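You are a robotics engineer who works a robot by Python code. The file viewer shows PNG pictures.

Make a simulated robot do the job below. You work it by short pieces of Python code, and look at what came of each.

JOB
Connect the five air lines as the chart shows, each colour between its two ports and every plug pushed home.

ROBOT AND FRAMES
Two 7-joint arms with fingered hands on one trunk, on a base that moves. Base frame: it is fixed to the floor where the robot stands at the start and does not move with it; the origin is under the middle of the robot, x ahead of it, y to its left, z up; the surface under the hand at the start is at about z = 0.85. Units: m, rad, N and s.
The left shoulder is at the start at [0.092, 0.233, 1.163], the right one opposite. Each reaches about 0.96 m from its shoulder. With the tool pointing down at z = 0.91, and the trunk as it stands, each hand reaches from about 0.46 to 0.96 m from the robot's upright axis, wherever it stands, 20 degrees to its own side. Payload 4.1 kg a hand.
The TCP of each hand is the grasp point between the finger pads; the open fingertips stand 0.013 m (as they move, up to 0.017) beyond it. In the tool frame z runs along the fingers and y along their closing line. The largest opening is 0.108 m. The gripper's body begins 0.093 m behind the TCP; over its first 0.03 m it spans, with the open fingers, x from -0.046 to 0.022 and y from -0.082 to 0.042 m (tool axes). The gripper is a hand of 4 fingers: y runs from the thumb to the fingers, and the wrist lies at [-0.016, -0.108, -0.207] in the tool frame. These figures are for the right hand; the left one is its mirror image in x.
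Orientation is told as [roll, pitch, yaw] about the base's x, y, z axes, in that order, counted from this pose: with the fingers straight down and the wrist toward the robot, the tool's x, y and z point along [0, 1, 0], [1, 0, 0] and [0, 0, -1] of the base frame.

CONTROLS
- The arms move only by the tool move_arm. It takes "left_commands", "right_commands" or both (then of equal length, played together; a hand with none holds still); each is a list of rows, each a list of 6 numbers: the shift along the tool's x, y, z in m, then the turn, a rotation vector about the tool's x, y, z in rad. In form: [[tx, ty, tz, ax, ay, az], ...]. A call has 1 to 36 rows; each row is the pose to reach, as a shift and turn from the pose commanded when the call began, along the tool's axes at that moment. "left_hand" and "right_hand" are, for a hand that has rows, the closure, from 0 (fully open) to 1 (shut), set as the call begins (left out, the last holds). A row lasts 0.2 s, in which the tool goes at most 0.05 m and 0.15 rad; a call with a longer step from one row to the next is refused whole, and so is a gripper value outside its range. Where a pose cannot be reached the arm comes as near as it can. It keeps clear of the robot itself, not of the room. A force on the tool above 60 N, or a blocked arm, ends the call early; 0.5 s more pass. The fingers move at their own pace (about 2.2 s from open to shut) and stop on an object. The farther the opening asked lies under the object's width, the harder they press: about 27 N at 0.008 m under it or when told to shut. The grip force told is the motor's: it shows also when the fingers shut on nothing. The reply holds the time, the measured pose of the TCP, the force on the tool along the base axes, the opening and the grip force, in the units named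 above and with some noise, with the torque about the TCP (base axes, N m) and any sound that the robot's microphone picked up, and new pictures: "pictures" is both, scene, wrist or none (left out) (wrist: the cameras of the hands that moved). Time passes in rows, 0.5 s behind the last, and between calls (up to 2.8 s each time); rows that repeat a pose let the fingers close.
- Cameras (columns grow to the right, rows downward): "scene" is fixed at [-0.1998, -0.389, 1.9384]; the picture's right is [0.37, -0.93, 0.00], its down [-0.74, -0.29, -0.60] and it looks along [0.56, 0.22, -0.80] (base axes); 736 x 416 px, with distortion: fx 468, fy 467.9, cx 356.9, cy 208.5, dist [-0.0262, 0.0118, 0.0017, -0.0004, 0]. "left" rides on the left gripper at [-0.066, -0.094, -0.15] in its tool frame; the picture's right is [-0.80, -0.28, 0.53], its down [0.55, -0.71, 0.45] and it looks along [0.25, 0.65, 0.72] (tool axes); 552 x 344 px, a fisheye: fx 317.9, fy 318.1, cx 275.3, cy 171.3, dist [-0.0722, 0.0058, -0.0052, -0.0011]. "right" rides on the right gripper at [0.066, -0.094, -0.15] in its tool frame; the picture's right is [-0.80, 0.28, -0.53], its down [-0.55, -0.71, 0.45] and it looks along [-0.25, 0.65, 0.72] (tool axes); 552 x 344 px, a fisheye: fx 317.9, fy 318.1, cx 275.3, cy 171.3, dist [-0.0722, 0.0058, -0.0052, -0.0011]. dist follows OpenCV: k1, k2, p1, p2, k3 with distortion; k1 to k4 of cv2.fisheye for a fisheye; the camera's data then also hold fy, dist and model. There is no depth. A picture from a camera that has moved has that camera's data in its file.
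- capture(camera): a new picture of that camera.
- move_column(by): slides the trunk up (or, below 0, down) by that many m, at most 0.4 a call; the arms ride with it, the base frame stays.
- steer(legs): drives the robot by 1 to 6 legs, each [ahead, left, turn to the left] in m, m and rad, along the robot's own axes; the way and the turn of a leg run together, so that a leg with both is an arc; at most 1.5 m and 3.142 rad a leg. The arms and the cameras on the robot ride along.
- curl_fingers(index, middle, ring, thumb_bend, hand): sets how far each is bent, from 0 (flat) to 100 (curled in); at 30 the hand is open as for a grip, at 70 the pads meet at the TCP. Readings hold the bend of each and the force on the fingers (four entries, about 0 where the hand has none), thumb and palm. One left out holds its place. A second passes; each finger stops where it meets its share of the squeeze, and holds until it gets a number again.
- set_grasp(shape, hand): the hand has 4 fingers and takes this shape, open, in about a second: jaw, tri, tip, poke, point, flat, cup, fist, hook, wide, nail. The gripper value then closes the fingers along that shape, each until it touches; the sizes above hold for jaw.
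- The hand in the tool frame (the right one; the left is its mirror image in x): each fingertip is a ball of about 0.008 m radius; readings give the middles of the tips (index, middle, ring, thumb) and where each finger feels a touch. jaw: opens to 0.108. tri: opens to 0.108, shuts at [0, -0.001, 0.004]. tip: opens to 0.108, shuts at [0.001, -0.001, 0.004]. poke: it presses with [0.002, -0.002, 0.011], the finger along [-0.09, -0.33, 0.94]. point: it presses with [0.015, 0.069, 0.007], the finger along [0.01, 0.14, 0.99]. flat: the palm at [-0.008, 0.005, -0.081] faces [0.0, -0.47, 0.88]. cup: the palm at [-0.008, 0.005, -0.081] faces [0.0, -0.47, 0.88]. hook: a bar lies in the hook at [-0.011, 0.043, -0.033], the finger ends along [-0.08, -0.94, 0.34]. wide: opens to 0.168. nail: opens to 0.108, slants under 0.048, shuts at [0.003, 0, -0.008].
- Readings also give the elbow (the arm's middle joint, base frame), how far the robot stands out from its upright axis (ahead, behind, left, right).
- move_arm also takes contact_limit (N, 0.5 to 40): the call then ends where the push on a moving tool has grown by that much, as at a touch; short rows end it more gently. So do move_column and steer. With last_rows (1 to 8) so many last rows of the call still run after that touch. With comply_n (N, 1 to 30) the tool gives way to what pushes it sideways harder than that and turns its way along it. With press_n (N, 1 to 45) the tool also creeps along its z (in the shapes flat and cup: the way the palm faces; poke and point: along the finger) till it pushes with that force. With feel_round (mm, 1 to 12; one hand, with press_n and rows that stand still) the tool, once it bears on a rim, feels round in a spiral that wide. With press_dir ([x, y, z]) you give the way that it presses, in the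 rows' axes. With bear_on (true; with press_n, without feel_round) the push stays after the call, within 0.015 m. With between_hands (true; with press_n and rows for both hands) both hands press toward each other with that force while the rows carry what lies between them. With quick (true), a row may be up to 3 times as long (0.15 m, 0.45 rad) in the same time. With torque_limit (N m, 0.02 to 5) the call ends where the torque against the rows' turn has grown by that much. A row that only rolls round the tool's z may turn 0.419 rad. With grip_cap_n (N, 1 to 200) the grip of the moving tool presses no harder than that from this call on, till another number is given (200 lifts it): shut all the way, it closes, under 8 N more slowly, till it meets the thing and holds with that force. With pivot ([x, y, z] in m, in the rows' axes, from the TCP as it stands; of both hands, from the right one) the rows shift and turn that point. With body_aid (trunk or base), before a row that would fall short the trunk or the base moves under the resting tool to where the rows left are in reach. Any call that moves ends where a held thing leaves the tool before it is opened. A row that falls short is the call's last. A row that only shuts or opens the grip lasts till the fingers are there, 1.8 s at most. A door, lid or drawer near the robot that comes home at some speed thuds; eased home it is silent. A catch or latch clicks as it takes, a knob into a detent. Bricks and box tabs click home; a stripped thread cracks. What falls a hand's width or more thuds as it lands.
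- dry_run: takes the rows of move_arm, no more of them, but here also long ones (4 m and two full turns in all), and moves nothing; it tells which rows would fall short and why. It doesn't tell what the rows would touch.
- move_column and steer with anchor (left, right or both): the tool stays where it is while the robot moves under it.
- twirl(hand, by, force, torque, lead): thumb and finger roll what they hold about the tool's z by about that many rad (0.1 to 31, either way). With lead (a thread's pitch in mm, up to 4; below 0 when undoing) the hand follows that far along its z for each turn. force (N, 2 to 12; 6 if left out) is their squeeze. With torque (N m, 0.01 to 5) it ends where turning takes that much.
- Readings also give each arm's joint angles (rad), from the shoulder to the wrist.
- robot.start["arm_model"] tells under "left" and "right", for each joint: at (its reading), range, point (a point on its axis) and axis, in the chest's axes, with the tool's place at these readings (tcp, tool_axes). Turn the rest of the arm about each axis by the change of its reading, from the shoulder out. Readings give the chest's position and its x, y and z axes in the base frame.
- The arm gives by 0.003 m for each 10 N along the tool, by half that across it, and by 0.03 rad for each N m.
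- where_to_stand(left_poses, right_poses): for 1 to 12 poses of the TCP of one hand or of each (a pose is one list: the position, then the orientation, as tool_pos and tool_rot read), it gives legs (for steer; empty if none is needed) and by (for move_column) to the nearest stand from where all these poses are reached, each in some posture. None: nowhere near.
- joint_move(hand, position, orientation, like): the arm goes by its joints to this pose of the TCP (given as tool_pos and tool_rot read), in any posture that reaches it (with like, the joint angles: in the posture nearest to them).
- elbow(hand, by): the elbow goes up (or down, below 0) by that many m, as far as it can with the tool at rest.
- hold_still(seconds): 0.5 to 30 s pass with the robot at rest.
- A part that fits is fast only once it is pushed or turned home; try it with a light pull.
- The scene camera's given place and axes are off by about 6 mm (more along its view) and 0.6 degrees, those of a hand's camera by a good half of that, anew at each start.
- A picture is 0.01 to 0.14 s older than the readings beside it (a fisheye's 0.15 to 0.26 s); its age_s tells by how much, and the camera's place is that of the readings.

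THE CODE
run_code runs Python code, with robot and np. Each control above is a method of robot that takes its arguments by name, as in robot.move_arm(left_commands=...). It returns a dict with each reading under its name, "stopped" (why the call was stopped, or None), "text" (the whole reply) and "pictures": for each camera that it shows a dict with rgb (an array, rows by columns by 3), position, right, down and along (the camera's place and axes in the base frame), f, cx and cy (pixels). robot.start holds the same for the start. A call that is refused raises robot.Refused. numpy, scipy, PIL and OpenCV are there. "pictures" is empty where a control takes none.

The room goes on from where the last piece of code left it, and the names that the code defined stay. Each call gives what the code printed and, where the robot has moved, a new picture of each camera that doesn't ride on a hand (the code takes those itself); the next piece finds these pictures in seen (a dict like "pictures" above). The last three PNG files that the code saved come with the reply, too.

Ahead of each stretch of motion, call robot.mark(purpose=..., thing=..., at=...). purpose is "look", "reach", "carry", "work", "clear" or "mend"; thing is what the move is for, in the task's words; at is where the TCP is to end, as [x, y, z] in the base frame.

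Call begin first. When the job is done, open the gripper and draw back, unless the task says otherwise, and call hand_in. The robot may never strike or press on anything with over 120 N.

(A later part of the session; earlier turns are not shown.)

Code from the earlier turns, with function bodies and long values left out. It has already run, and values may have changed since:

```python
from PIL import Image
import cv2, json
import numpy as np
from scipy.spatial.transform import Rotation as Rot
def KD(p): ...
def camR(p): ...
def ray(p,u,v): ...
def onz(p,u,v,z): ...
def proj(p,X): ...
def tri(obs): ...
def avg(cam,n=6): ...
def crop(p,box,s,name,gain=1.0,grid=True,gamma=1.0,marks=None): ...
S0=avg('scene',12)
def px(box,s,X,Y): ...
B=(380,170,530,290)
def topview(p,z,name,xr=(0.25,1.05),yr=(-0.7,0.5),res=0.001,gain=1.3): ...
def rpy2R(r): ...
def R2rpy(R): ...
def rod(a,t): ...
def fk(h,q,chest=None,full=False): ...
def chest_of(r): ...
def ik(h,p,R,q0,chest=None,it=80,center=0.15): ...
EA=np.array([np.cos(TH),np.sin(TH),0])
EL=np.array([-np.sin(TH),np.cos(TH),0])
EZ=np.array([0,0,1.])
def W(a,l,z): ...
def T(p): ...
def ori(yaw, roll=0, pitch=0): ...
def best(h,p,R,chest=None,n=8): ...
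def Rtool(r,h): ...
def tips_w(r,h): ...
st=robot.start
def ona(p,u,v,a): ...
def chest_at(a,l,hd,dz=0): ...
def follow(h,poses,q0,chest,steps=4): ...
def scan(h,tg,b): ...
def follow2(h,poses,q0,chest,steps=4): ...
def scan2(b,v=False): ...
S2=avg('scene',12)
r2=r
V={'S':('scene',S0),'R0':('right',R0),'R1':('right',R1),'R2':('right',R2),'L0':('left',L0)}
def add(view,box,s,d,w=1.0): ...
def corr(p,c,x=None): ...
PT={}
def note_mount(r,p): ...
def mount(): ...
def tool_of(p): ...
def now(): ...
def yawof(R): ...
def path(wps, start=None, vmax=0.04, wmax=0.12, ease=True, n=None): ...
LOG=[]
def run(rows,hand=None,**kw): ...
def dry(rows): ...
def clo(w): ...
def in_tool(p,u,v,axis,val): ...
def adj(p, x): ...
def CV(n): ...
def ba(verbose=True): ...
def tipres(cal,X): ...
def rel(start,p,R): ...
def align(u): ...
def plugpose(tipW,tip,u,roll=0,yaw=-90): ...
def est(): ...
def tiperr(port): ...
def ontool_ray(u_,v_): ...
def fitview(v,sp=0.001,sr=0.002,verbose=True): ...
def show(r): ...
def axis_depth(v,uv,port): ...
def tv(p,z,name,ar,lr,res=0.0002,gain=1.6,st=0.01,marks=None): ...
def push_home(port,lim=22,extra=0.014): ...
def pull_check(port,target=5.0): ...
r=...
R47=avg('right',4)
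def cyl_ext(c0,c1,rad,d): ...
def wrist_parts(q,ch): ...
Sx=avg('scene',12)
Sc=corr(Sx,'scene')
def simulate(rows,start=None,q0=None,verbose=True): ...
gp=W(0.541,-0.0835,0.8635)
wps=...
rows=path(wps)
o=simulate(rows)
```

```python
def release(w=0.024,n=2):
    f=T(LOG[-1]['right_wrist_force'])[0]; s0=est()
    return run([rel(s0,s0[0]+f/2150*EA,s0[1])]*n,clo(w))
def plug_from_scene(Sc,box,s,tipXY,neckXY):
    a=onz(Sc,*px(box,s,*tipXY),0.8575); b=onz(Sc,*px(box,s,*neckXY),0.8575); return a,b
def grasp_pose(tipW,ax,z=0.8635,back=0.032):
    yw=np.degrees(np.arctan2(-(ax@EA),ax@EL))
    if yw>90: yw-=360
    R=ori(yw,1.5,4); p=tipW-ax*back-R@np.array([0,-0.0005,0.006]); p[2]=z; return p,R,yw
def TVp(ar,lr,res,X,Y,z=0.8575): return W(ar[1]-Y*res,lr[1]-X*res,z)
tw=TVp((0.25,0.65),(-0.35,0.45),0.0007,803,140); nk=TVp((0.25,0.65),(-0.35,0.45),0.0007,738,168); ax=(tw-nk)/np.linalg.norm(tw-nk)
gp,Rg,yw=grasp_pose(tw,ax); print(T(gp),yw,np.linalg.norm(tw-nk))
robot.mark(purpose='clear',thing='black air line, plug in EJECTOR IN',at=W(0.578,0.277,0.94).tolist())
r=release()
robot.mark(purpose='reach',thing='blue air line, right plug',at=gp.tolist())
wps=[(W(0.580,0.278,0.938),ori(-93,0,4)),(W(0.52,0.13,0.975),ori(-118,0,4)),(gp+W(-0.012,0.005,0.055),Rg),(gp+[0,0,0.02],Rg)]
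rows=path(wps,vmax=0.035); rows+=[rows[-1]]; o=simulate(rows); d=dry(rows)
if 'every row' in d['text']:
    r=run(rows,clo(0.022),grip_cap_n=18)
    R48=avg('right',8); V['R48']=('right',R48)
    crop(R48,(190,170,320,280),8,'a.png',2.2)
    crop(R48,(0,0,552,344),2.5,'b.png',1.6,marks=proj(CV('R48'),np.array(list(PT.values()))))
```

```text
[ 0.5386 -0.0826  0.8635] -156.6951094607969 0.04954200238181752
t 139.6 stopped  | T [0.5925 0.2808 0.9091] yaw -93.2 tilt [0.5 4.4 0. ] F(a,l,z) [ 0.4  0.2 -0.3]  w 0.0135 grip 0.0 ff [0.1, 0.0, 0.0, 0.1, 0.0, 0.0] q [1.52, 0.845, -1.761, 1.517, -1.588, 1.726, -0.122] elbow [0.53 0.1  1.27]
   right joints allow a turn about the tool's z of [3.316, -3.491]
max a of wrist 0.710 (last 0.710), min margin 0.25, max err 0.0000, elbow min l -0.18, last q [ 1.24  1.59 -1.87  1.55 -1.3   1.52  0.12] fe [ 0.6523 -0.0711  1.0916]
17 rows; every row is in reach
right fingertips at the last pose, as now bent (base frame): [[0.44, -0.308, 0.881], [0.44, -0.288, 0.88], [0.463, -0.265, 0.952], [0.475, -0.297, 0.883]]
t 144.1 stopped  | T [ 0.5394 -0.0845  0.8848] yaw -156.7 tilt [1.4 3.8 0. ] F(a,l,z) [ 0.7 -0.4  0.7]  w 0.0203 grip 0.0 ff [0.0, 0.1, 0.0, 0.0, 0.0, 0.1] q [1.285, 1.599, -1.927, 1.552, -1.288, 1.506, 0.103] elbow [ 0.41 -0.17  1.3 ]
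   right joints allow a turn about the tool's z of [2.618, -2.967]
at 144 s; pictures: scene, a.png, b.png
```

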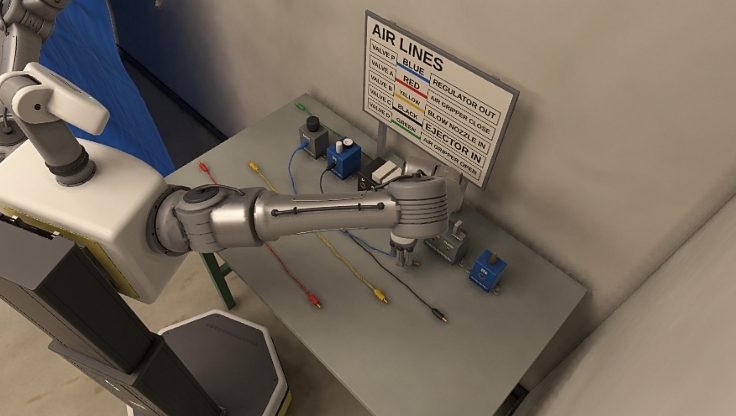

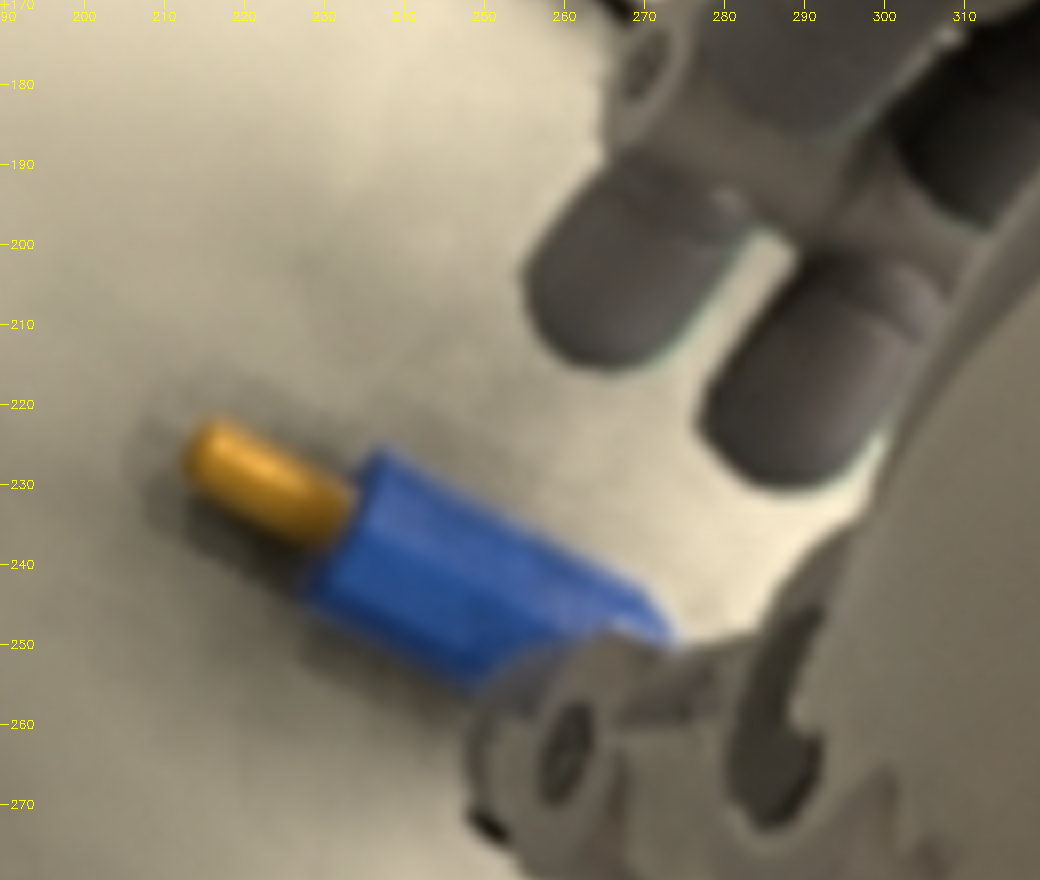

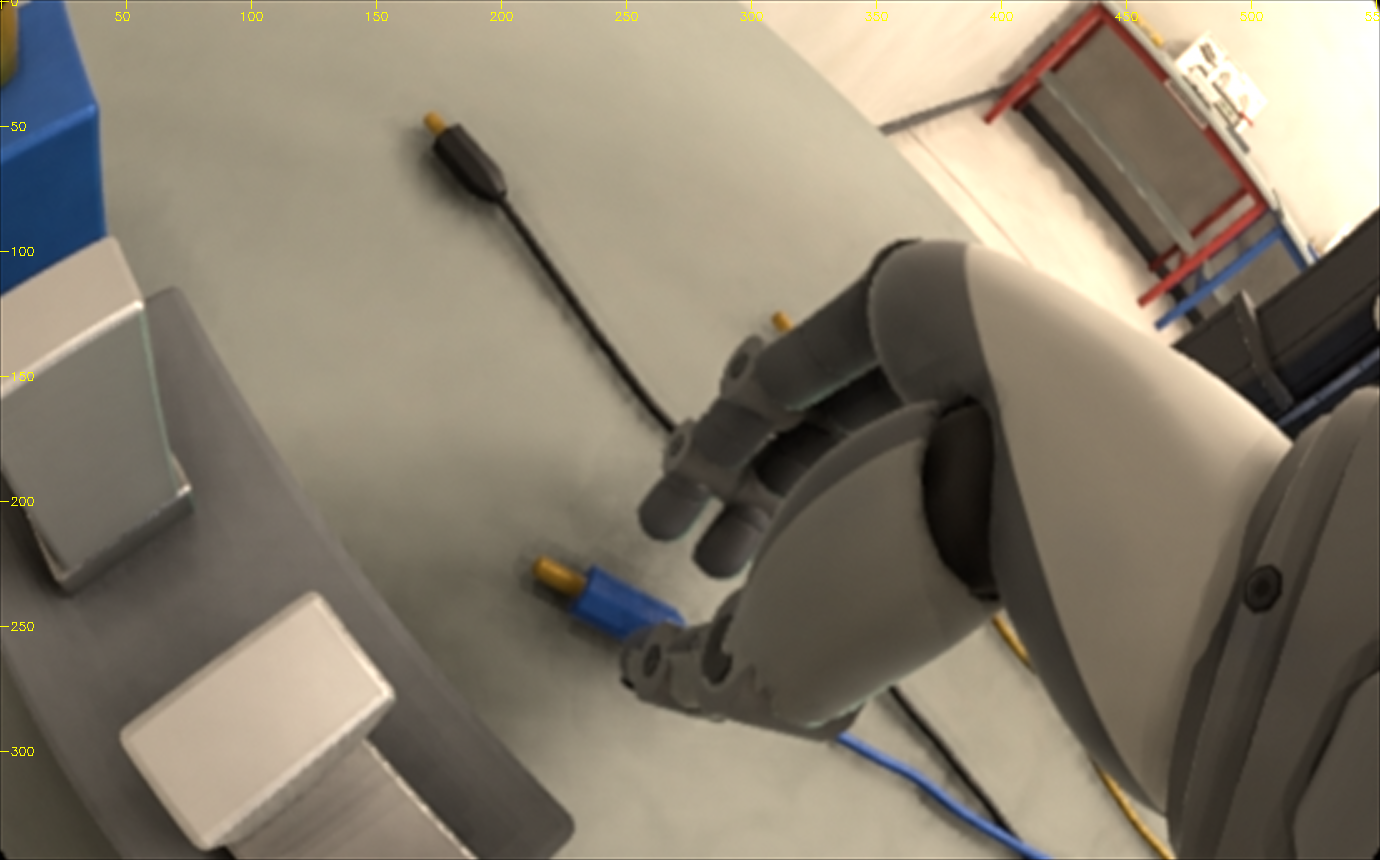

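```python
def face_view(p,centre,half=0.016,res=0.0001,gain=2.2):
    g=np.arange(half,-half,-res); Lg,Zg=np.meshgrid(g,g)
    pts=centre+Lg.ravel()[:,None]*EL+Zg.ravel()[:,None]*EZ
    uv=proj(p,pts).astype(np.float32).reshape(*Lg.shape,2)
    return np.clip(cv2.remap(np.asarray(p['rgb'],np.float32),uv[...,0],uv[...,1],cv2.INTER_CUBIC)*gain,0,255).astype(np.uint8)
Sc=corr(S2,'scene'); Sc0=corr(S0,'scene')
def ona2(p,uv,a): return ona(p,*uv,a)
PT['OPEN']=ona2(Sc0,px(B,8,427,548),0.6145); PT['CLOSE']=ona2(Sc0,px(B,8,541,637),0.615)
print(T(PT['OPEN']),T(PT['CLOSE']))
row1=np.hstack([face_view(CV('R4'),PT['ej']),face_view(CV('R12'),PT['reg']),face_view(CV('R41'),PT['P'],gain=3.5),face_view(CV('R3'),PT['C'],gain=3.5)])
row2=np.hstack([face_view(Sc0,PT['ej']),face_view(Sc0,PT['C'],gain=3.5),face_view(Sc0,PT['OPEN']),face_view(Sc0,PT['CLOSE'])])
Image.fromarray(np.vstack([row1,row2])).save('a.png')
def perp_view(p,centre,half=0.03,res=0.0002,gain=1.8):
    o=np.array(p['position']); d=centre-o; d/=np.linalg.norm(d); x=-EL-(-EL@d)*d; x/=np.linalg.norm(x); y=np.cross(d,x)
    g=np.arange(-half,half,res); X,Y=np.meshgrid(g,g[len(g)//6:-len(g)//6]); pts=centre+X.ravel()[:,None]*x+Y.ravel()[:,None]*y
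    uv=proj(p,pts).astype(np.float32).reshape(*X.shape,2)
    return np.clip(cv2.remap(np.asarray(p['rgb'],np.float32),uv[...,0],uv[...,1],cv2.INTER_CUBIC)*gain,0,255).astype(np.uint8)
c48=CV('R48'); z=0.8575
items=[(CV('R4'),W(0.558,0.262,z)),(c48,onz(c48,232,235,z)),(c48,onz(c48,178,56,z)),(CV('R41'),W(0.495,0.185,z)),
 (CV('L0'),onz(CV('L0'),365,329,z)),(CV('R1'),onz(CV('R1'),98,84,z)),(CV('R0'),onz(CV('R0'),176,235,z)),(c48,onz(c48,314,130,z))]
ims=[perp_view(*i) for i in items]
Sn=corr(avg('scene',24),'scene')
it2=[W(0.412,-0.112,z),W(0.281,-0.005,z),W(0.478,-0.25,z),onz(Sn,203,166,z),onz(Sn,252,165,z),onz(Sn,299,105,z)]
ims2=[perp_view(Sn,c,gain=1.5) for c in it2]+[perp_view(Sc,onz(Sc,497,311,z),gain=1.5),perp_view(Sc0,onz(Sc0,325,186,z),gain=1.5)]
Image.fromarray(np.vstack([np.hstack(ims[:4]),np.hstack(ims[4:]),np.hstack(ims2[:4]),np.hstack(ims2[4:])])).save('b.png')
```

```text
[ 0.6145 -0.1018  0.9056] [ 0.615  -0.1501  0.9045]
at 144 s; pictures: a.png, b.png
```

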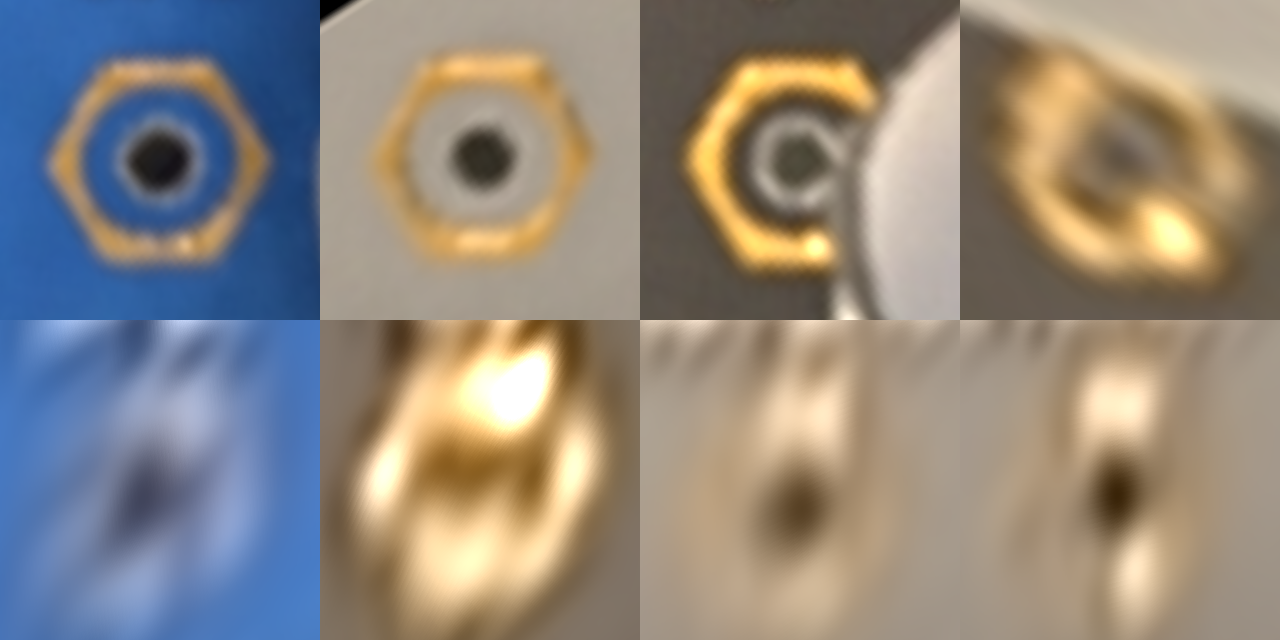

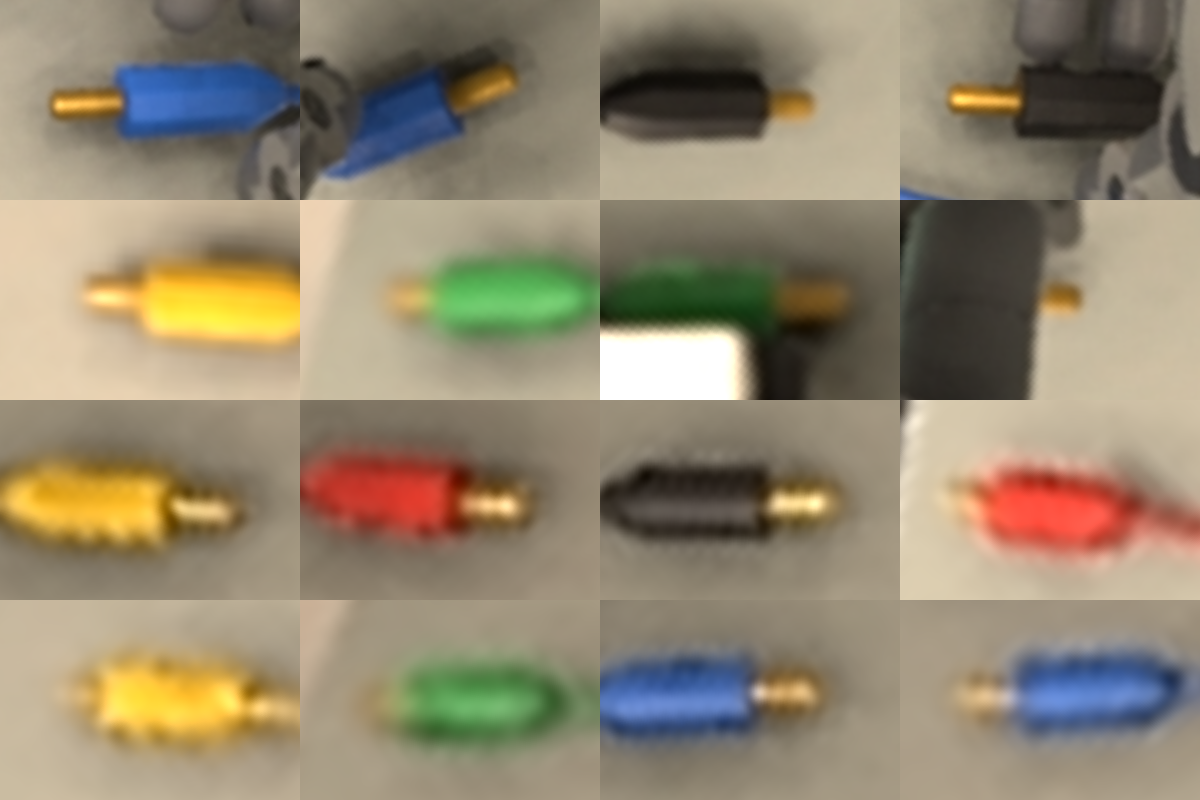

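```python
def measure_on_table(p,box,s,tipXY,shXY,edges=(),z=0.8575):
    c=corr(p,'right'); f=lambda XY: onz(c,*px(box,s,*XY),z)
    tw=f(tipXY); ds=[(tw-f(shXY))]+[f(a)-f(b) for a,b in edges]
    print('stem',round(np.linalg.norm(ds[0]),4),'yaws',[round(np.degrees(np.arctan2(-(d@EA),d@EL)),1) for d in ds])
    ax=np.sum([d*np.linalg.norm(d) for d in ds],0); return tw,ax/np.linalg.norm(ax)
def descend_grip(p,tw,ax,back=0.032,cap=18):
    gp,Rg,yw=grasp_pose(tw,ax,back=back); s0=tool_of(p); print('grasp',T(gp),yw,'shift',T(gp-s0[0])*1000)
    g1=gp.copy(); g1[2]=max(0.872,s0[0][2]-0.008); g2=gp.copy(); g2[2]=0.8665
    rows=path([(g1,Rg),(g2,Rg)],start=s0,vmax=0.008)
    r=run(rows); dn=(np.array([0,0,-1.])@Rg).tolist()
    r=run([[0]*6]*3,press_n=2.5,press_dir=dn)
    r=run([[0]*6]*3,1.0,grip_cap_n=cap,press_n=2,press_dir=dn); print(r['right_fingertips'])
    return r
tw,ax=measure_on_table(R48,(190,170),8,(199,446),(340,520),[((380,451),(645,593)),((305,602),(470,690))])
r=descend_grip(R48,tw,ax)
R49=avg('right',6); t49=tool_of(R49); print(T(t49[0]))
crop(R49,(200,180,310,270),9,'a.png',2.4)
```

```text
stem 0.0133 yaws [np.float64(-154.6), np.float64(-155.7), np.float64(-156.4)]
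grasp [ 0.5384 -0.0825  0.8635] -155.69355613845494 shift [  0.272    1.5453 -19.7263]
t 145.6 stopped  | T [ 0.5392 -0.0833  0.8673] yaw -155.7 tilt [1.5 4.2 0.1] F(a,l,z) [-0.3 -0.1 -0.1]  w 0.0203 grip 0.0 ff [0.0, 0.1, 0.0, 0.1, 0.0, 0.1] q [1.257, 1.573, -1.929, 1.541, -1.299, 1.473, 0.105] elbow [ 0.41 -0.16  1.29]
   right joints allow a turn about the tool's z of [2.443, -2.967]
t 146.6 stopped  | T [ 0.5398 -0.0822  0.8653] yaw -155.7 tilt [1.5 4.2 0.1] F(a,l,z) [-0.2 -0.8 -0.2] ('mean', array([0.48, 0.1 , 0.04])) w 0.0203 grip 0.0 ff [0.1, 0.0, 0.1, 0.0, 0.1, 0.0] q [1.253, 1.569, -1.929, 1.536, -1.299, 1.47, 0.103] elbow [ 0.41 -0.17  1.29]
   right joints allow a turn about the tool's z of [2.443, -3.142]
t 148.7 stopped  | T [ 0.5397 -0.0838  0.8665] yaw -155.7 tilt [1.5 4.2 0.1] F(a,l,z) [1.5 0.6 2. ] ('mean', array([-0.02,  0.26,  2.52])) w 0.0078 grip 4.9 ff [1.3, 3.4, 0.0, 0.0, 5.0, 0.0] q [1.255, 1.571, -1.927, 1.538, -1.299, 1.471, 0.101] elbow [ 0.41 -0.16  1.29]
   right_touch [[0.0085, 0.0058, 0.0056], [-0.0067, 0.0056, 0.0052], None, [-0.0003, -0.0069, 0.0064]]
   right joints allow a turn about the tool's z of [2.443, -3.142]
[[0.0083, 0.0118, 0.004], [-0.009, 0.0105, 0.0038], [-0.0273, -0.0072, -0.0656], [0.0003, -0.0119, 0.0029]]
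[ 0.5392 -0.0835  0.8675]
at 149 s; pictures: scene, a.png
```

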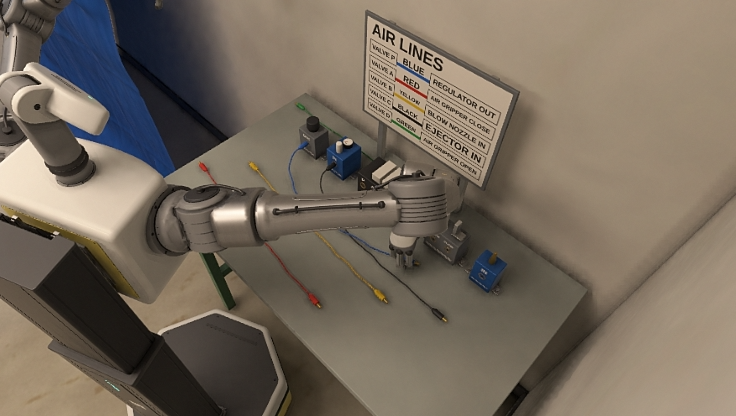

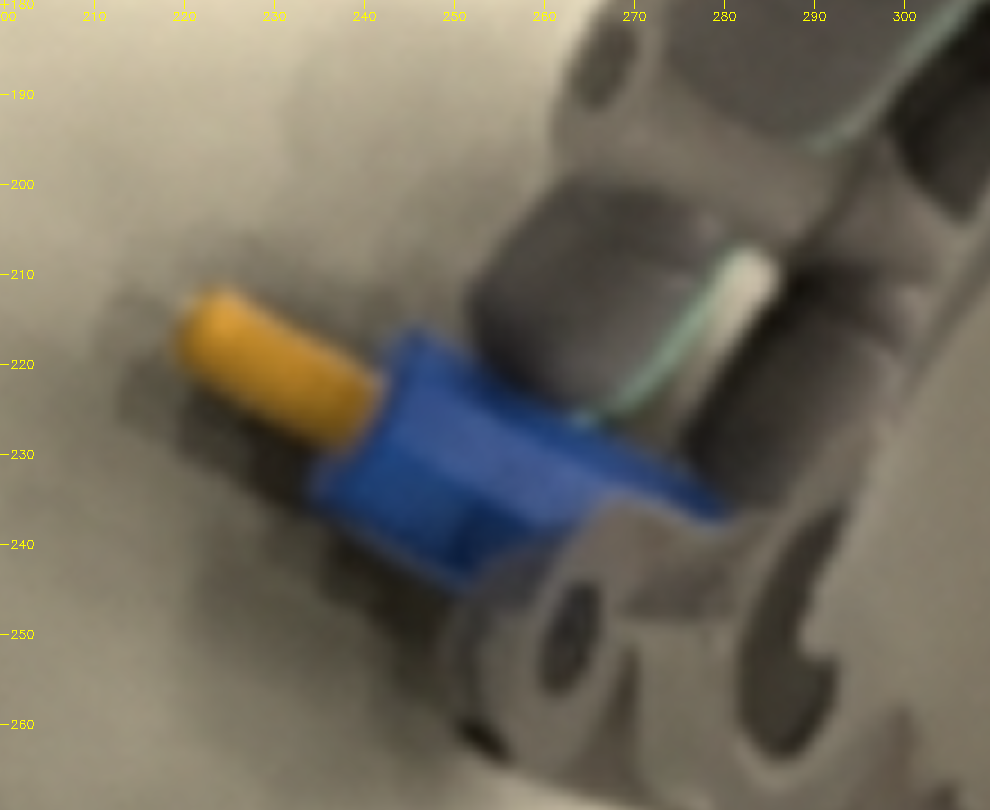

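```python
import inspect
p=avg('right'); R50=p
crop(p,(0,0,552,344),2,'a.png',gain=1.2)
crop(p,(200,160,330,280),8,'b.png',gain=1.3)
s=avg('scene'); crop(s,(0,0,736,416),2,'c.png',gain=1.3)
for r in LOG[-4:]:
    show(r); print(r.get('right_fingertips'))
print(LOG[-1]['text'])
```

```text
t 144.1 stopped  | T [ 0.5394 -0.0845  0.8848] yaw -156.7 tilt [1.4 3.8 0. ] F(a,l,z) [ 0.7 -0.4  0.7]  w 0.0203 grip 0.0 ff [0.0, 0.1, 0.0, 0.0, 0.0, 0.1] q [1.285, 1.599, -1.927, 1.552, -1.288, 1.506, 0.103] elbow [ 0.41 -0.17  1.3 ]
   right joints allow a turn about the tool's z of [2.618, -2.967]
[[0.01, 0.0188, 0.0036], [-0.0093, 0.019, 0.0038], [-0.027, -0.0086, -0.0602], [-0.0007, -0.0189, 0.004]]
t 145.6 stopped  | T [ 0.5392 -0.0833  0.8673] yaw -155.7 tilt [1.5 4.2 0.1] F(a,l,z) [-0.3 -0.1 -0.1]  w 0.0203 grip 0.0 ff [0.0, 0.1, 0.0, 0.1, 0.0, 0.1] q [1.257, 1.573, -1.929, 1.541, -1.299, 1.473, 0.105] elbow [ 0.41 -0.16  1.29]
   right joints allow a turn about the tool's z of [2.443, -2.967]
[[0.01, 0.0188, 0.0036], [-0.0093, 0.019, 0.0038], [-0.027, -0.0086, -0.0602], [-0.0007, -0.0189, 0.004]]
t 146.6 stopped  | T [ 0.5398 -0.0822  0.8653] yaw -155.7 tilt [1.5 4.2 0.1] F(a,l,z) [-0.2 -0.8 -0.2] ('mean', array([0.48, 0.1 , 0.04])) w 0.0203 grip 0.0 ff [0.1, 0.0, 0.1, 0.0, 0.1, 0.0] q [1.253, 1.569, -1.929, 1.536, -1.299, 1.47, 0.103] elbow [ 0.41 -0.17  1.29]
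   right joints allow a turn about the tool's z of [2.443, -3.142]
[[0.01, 0.0188, 0.0036], [-0.0093, 0.019, 0.0038], [-0.027, -0.0086, -0.0602], [-0.0007, -0.0189, 0.004]]
t 148.7 stopped  | T [ 0.5397 -0.0838  0.8665] yaw -155.7 tilt [1.5 4.2 0.1] F(a,l,z) [1.5 0.6 2. ] ('mean', array([-0.02,  0.26,  2.52])) w 0.0078 grip 4.9 ff [1.3, 3.4, 0.0, 0.0, 5.0, 0.0] q [1.255, 1.571, -1.927, 1.538, -1.299, 1.471, 0.101] elbow [ 0.41 -0.16  1.29]
   right_touch [[0.0085, 0.0058, 0.0056], [-0.0067, 0.0056, 0.0052], None, [-0.0003, -0.0069, 0.0064]]
   right joints allow a turn about the tool's z of [2.443, -3.142]
[[0.0083, 0.0118, 0.004], [-0.009, 0.0105, 0.0038], [-0.0273, -0.0072, -0.0656], [0.0003, -0.0119, 0.0029]]
t: 148.7
left_tool_pos: [0.7287, 0.4721, 1.3122]
left_tool_rot: [0.001, 0.002, 0.003]
left_wrist_force: [-0.4, -0.4, -0.3]
left_mean force: [0.15, -0.01, 0.26]
left_wrist_torque: [-0.01, 0.0, 0.02]
left_width: 0.1078
left_grip_force: 0.2
left_shape: jaw
left_bend: [30.0, 30.0, 30.0, 30.0]
left_finger forces: [0.1, 0.1, 0.1, 0.1, 0.0, 0.0]
left_fingertips: [[-0.009, 0.0611, 0.0044], [0.0098, 0.061, 0.0038], [0.0284, 0.0613, 0.0], [0.0071, -0.0606, 0.0019]]
left_joint angles: [1.525, 1.014, -0.717, 1.906, 1.302, -1.833, 1.101]
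left_elbow: [0.4789, 0.731, 1.3175]
right_tool_pos: [0.4589, -0.2961, 0.8665]
right_tool_rot: [0.073, 0.026, -3.137]
right_wrist_force: [1.6, -0.1, 2.0]
right_mean force: [0.09, 0.24, 2.52]
right_wrist_torque: [0.0, -0.01, -0.02]
right_width: 0.0078
right_grip_force: 4.9
right_shape: tri
right_bend: [68.0, 68.0, 98.0, 68.0]
right_finger forces: [1.3, 3.4, 0.0, 0.0, 5.0, 0.0]
right_fingertips: [[0.0083, 0.0118, 0.004], [-0.009, 0.0105, 0.0038], [-0.0273, -0.0072, -0.0656], [0.0003, -0.0119, 0.0029]]
right_touch: [[0.0085, 0.0058, 0.0056], [-0.0067, 0.0056, 0.0052], -, [-0.0003, -0.0069, 0.0064]]
right_joint angles: [1.255, 1.571, -1.927, 1.538, -1.299, 1.471, 0.101]
right_elbow: [0.306, -0.315, 1.2887]
right joints allow a turn about the tool's z of: [2.443, -3.142]
trunk travel left (down, up): [-0.729, 0.211]
robot x, y, heading: [0.0851, 0.2759, 0.005]
stands out: [0.728, 0.289, 0.532, 0.679]
chest position: [0.0887, 0.274, 1.2212]
chest axes: [[1.0, 0.0027, -0.0037], [-0.0027, 1.0, 0.0009], [0.0037, -0.0009, 1.0]]
at 149 s; pictures: a.png, b.png, c.png
```

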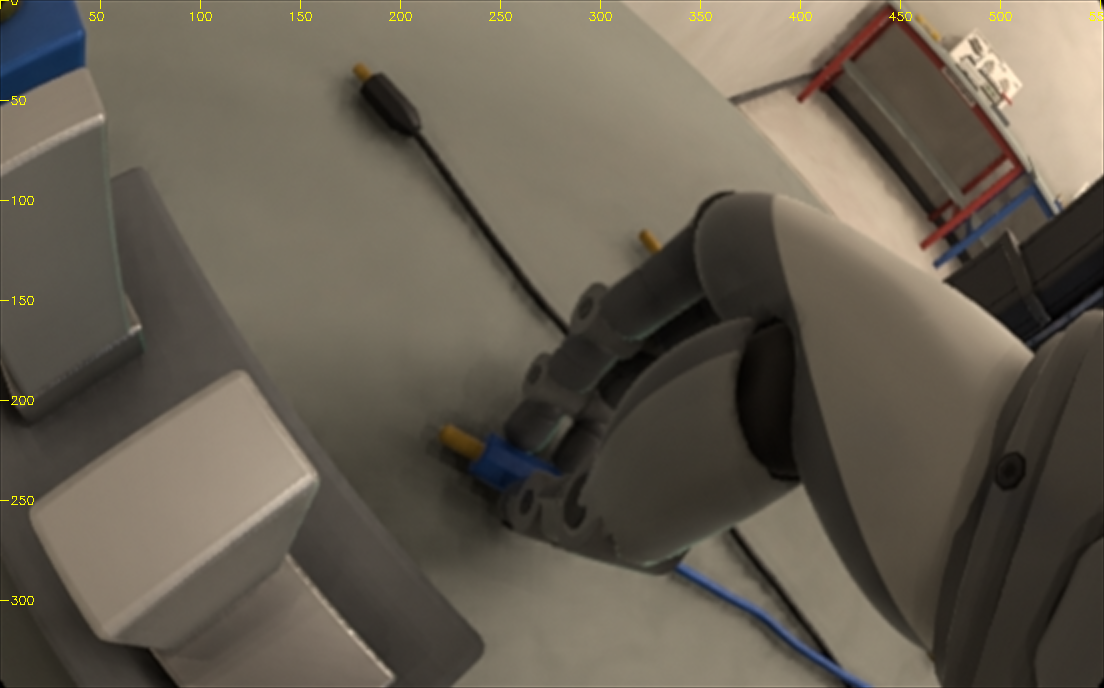

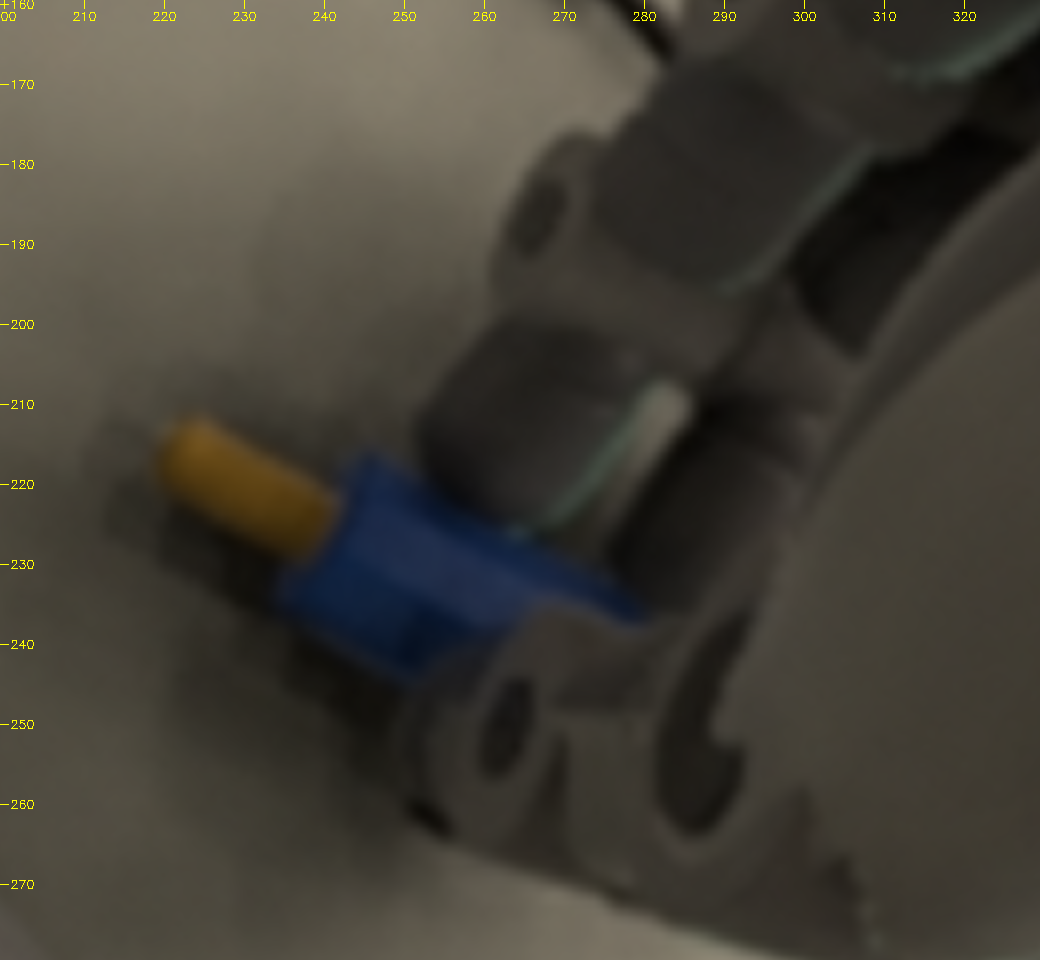

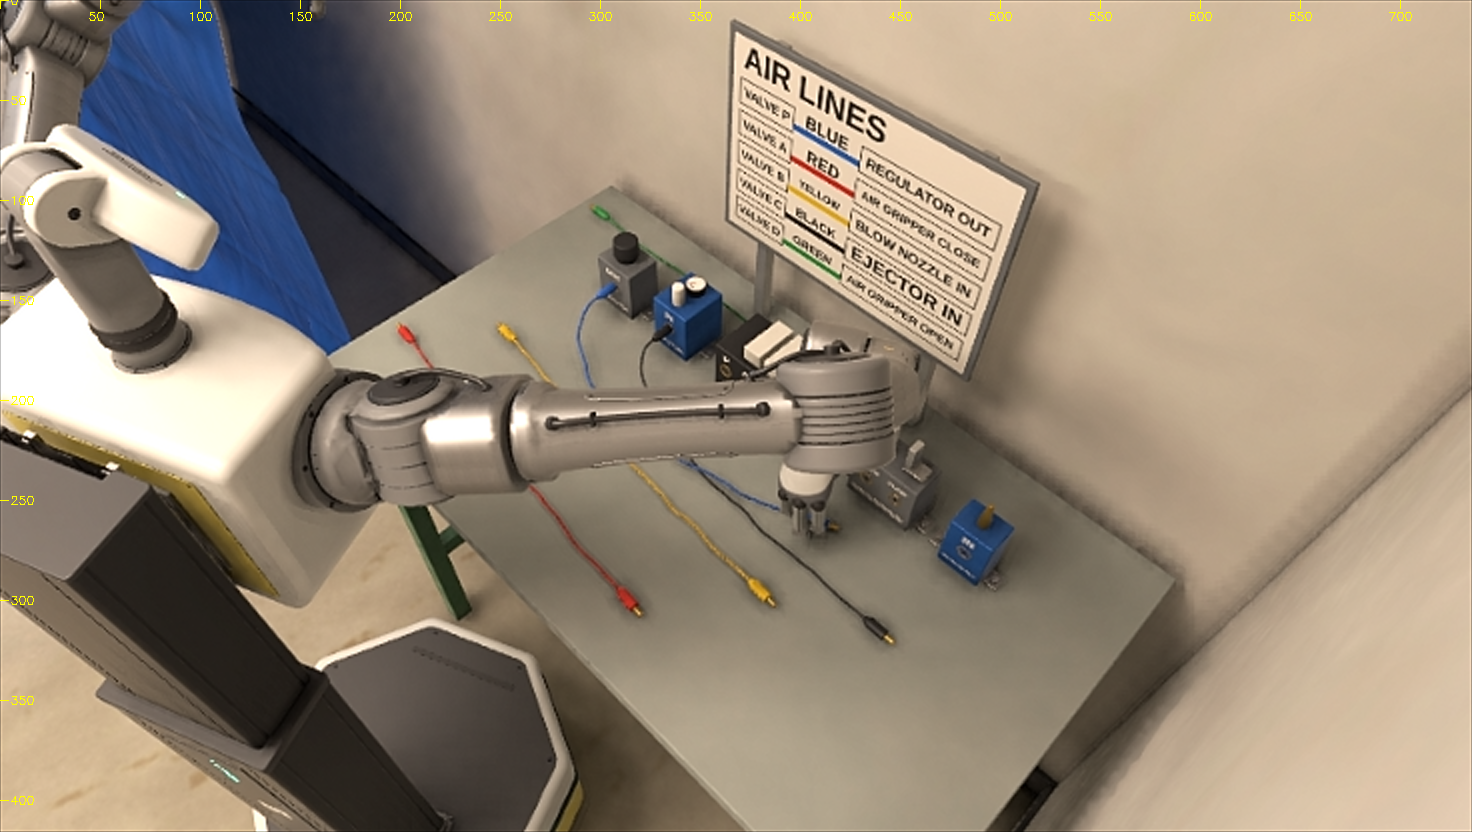

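```python
s0=est(); Rg=s0[1]; dn=(np.array([0,0,-1.])@Rg).tolist()
robot.mark(purpose='mend',thing='blue air line plug (second end): grip deeper',at=(s0[0]-0.0035*EZ).tolist())
rows=[[0]*6,rel(s0,s0[0]-0.001*EZ,Rg),rel(s0,s0[0]-0.003*EZ,Rg)]
r=run(rows,clo(0.021))
p=avg('right'); crop(p,(200,160,330,280),8,'b.png',gain=1.3)
```

```text
t 150.4 stopped  | T [ 0.5384 -0.0841  0.8634] yaw -155.7 tilt [1.5 4.2 0.1] F(a,l,z) [-0.3 -0.7  1.3]  w 0.0228 grip 0.2 ff [0.1, 1.7, 0.0, 0.0, 0.0, 0.1] q [1.248, 1.566, -1.929, 1.534, -1.299, 1.466, 0.103] elbow [ 0.41 -0.16  1.29]
   right_touch [None, [-0.0136, 0.0159, 0.012], None, None]
   right joints allow a turn about the tool's z of [2.443, -3.142]
at 150 s; pictures: scene, b.png
```

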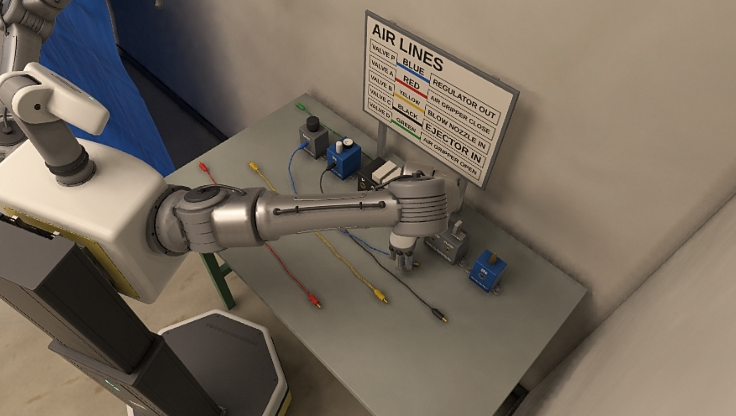

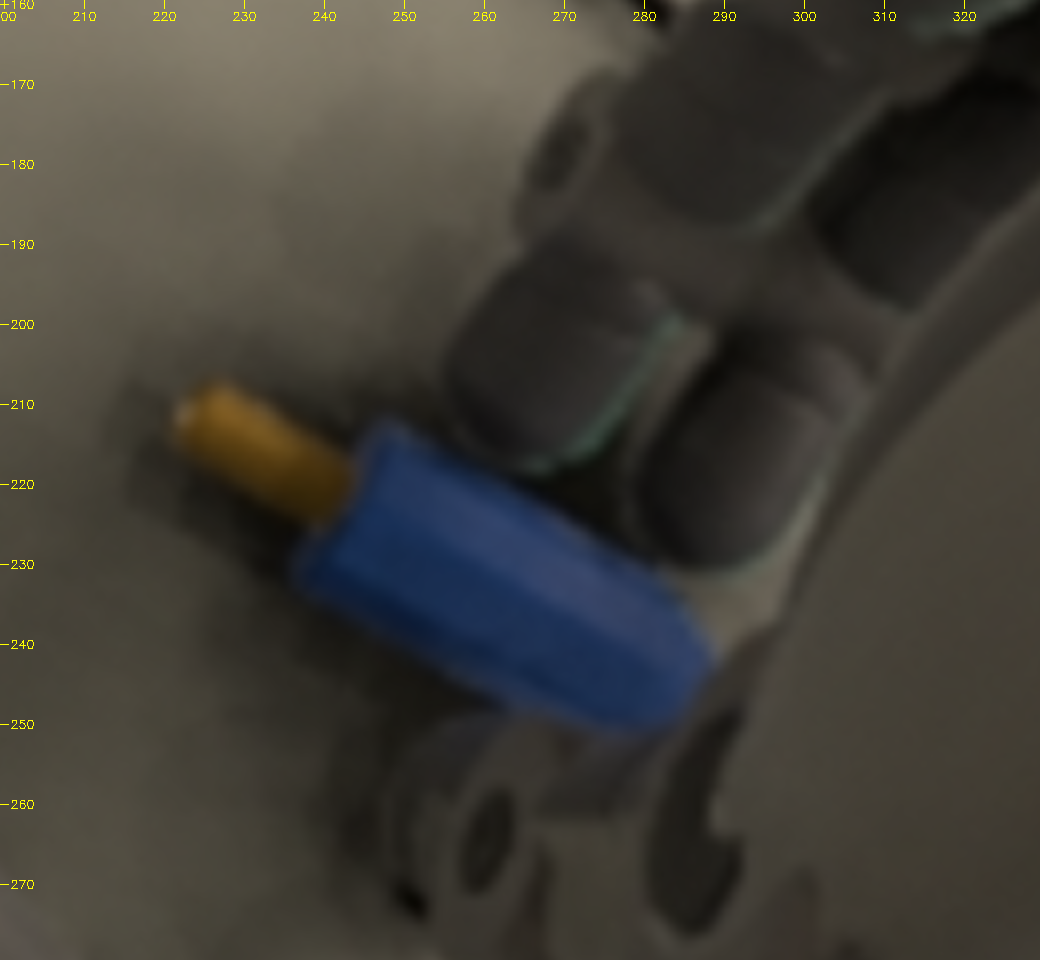

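```python
for i,r in enumerate(LOG):
    p_=T(np.array(r['right_tool_pos']))
    if p_[2]<0.872:
        print(i,end=' '); show(r)
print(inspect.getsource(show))
```

```text
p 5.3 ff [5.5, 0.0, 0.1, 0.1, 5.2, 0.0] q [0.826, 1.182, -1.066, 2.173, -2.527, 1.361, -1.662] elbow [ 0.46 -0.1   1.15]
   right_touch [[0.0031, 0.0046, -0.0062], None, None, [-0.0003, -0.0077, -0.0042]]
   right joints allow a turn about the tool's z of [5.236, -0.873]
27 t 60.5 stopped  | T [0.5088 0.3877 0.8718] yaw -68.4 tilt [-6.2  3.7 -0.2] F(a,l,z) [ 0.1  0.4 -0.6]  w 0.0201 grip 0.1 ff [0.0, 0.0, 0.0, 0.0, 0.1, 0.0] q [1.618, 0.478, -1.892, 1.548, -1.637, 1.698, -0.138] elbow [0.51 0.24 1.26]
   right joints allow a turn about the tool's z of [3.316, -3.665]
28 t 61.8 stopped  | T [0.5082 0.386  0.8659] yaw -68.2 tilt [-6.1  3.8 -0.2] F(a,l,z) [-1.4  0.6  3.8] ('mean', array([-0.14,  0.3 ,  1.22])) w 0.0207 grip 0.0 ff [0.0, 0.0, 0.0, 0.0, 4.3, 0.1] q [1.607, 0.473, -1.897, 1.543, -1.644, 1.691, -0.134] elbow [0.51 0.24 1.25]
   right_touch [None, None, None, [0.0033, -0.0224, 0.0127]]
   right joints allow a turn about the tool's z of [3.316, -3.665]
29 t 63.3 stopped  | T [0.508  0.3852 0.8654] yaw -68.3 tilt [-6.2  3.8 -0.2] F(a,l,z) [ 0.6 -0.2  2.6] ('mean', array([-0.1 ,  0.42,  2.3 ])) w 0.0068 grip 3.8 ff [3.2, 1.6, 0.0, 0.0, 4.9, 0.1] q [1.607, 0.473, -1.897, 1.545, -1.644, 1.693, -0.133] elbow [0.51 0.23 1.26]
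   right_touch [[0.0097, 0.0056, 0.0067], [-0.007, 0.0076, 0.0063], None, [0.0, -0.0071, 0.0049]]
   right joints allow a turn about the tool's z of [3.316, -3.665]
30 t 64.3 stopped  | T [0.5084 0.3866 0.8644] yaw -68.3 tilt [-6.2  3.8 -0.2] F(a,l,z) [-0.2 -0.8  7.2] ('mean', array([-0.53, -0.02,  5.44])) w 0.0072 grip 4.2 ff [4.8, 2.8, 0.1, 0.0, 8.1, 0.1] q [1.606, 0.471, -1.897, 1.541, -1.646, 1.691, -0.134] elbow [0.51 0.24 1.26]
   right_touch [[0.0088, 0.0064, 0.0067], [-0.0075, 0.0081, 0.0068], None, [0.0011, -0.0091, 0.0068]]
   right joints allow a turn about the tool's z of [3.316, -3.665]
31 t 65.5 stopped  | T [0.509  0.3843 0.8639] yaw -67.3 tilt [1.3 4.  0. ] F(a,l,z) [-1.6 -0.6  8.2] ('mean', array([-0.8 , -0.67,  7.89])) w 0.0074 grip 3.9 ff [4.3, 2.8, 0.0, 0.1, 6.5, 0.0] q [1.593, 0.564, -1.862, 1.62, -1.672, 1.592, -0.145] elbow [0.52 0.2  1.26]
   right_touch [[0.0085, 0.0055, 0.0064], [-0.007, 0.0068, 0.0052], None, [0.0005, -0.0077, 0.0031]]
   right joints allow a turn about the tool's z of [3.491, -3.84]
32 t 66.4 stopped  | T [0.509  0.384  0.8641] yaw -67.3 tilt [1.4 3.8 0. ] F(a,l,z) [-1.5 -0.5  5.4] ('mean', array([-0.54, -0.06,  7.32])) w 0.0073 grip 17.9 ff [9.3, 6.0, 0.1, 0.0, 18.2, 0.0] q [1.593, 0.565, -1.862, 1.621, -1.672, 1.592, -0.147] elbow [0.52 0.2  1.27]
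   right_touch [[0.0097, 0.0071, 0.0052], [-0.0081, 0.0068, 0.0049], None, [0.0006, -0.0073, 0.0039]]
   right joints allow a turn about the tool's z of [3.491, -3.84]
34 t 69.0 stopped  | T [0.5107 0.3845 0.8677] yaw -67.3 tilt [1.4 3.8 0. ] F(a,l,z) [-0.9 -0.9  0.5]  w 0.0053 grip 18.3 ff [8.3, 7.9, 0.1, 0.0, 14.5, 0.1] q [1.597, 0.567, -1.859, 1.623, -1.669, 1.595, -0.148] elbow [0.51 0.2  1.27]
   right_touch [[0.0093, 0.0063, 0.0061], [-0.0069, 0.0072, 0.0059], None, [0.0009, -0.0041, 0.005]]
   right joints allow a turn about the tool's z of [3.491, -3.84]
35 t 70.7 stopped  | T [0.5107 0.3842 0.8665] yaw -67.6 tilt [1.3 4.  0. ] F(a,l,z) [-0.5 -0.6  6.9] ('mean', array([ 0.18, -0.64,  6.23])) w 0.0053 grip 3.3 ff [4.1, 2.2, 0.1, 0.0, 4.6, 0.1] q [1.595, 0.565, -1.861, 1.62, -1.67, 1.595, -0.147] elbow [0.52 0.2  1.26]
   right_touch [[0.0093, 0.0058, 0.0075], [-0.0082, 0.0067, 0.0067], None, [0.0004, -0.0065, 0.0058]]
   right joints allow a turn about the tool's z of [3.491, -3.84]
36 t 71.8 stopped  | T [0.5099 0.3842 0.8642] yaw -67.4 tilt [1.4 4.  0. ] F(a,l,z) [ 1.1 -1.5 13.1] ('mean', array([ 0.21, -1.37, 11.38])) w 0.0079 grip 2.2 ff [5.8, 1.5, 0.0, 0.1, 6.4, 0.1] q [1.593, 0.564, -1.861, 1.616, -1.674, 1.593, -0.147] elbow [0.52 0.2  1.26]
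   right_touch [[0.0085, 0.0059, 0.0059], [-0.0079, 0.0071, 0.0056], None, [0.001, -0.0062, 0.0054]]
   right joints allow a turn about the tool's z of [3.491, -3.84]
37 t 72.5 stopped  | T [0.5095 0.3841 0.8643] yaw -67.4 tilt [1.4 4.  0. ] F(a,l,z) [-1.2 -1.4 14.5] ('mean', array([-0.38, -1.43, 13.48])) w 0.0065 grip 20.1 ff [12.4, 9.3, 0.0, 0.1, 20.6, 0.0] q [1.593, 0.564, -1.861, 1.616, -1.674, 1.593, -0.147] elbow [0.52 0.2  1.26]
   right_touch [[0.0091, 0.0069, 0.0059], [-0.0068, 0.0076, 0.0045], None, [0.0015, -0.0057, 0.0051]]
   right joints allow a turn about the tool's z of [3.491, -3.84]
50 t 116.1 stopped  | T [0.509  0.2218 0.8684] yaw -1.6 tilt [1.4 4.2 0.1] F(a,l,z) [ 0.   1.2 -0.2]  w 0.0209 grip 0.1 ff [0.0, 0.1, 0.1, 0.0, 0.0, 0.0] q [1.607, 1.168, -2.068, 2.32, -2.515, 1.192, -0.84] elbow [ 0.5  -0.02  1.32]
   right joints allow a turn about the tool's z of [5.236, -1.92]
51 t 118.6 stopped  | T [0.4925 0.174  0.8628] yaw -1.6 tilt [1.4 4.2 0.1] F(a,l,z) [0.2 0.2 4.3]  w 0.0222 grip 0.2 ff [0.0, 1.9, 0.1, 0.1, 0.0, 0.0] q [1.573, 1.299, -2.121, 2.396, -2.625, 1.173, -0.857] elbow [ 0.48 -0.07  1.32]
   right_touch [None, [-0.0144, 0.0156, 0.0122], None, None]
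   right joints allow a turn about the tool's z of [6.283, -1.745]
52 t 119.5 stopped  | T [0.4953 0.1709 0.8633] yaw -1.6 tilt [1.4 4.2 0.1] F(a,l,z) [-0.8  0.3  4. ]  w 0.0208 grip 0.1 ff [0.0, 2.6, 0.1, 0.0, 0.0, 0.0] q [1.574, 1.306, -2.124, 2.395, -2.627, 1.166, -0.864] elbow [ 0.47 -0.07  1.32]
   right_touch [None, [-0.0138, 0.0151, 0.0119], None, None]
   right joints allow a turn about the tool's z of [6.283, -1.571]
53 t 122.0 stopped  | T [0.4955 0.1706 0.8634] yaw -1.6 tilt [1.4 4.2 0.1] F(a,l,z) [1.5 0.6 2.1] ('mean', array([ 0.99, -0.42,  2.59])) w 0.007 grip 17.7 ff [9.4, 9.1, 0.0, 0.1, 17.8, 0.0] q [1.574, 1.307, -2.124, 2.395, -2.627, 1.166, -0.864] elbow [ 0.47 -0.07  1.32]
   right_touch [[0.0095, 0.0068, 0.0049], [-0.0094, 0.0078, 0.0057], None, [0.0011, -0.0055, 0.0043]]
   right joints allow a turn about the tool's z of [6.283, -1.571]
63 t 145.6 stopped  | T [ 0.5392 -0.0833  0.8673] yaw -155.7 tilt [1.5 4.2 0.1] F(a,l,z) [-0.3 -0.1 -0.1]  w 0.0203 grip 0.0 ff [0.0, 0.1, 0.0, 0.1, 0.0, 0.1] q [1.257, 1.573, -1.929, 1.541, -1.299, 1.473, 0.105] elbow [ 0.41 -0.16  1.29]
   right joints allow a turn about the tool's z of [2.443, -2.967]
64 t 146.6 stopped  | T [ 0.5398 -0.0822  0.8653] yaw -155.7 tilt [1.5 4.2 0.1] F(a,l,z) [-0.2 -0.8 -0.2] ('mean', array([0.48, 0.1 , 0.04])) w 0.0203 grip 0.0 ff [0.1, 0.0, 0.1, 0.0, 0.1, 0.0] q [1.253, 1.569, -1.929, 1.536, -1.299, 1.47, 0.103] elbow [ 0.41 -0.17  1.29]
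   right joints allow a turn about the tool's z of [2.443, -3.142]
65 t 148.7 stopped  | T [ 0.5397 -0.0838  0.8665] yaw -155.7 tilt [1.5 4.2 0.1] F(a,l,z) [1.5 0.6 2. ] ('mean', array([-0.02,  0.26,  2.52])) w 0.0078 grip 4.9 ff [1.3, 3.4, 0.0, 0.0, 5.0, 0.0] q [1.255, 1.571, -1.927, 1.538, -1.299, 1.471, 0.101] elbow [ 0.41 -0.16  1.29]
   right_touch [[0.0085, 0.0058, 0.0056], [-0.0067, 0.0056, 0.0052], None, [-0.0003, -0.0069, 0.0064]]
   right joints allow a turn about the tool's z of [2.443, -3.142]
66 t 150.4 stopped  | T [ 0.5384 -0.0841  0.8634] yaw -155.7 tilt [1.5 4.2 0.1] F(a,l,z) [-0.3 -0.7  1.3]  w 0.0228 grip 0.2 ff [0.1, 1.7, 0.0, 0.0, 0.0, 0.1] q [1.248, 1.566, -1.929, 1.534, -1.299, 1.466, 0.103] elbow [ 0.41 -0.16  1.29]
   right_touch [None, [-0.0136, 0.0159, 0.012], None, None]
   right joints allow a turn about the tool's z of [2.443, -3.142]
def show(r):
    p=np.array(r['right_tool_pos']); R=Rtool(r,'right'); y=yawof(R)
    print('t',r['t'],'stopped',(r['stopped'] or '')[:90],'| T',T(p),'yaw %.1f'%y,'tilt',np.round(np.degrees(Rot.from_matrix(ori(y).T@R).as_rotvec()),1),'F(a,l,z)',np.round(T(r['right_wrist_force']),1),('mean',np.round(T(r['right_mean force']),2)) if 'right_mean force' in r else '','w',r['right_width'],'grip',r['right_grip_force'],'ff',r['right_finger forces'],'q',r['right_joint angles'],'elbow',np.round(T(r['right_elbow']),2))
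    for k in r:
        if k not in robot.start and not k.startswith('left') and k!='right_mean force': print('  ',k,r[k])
at 150 s; pictures: none, as the robot has not moved
```

```python
r=run([[0]*6]*3,1.0,grip_cap_n=18,press_n=3,press_dir=dn); print(r['right_fingertips'])
p=avg('right'); R51=p; crop(p,(200,180,310,270),9,'b.png',gain=1.4)
```

```text
t 153.3 stopped  | T [ 0.5396 -0.0835  0.8636] yaw -155.7 tilt [1.5 4.2 0.1] F(a,l,z) [ 0.2 -0.4  2.9] ('mean', array([0.04, 0.51, 3.2 ])) w 0.0109 grip 17.9 ff [8.4, 6.4, 0.1, 0.0, 15.8, 0.0] q [1.246, 1.564, -1.927, 1.532, -1.299, 1.464, 0.101] elbow [ 0.41 -0.16  1.29]
   right_touch [[0.0087, 0.0077, 0.0042], [-0.0082, 0.0058, 0.0044], None, [-0.0002, -0.0067, 0.0039]]
   right joints allow a turn about the tool's z of [2.443, -3.142]
[[0.0093, 0.0125, 0.0045], [-0.0102, 0.012, 0.0031], [-0.0272, -0.0044, -0.0705], [-0.0001, -0.0123, 0.0021]]
at 153 s; pictures: scene, b.png
```

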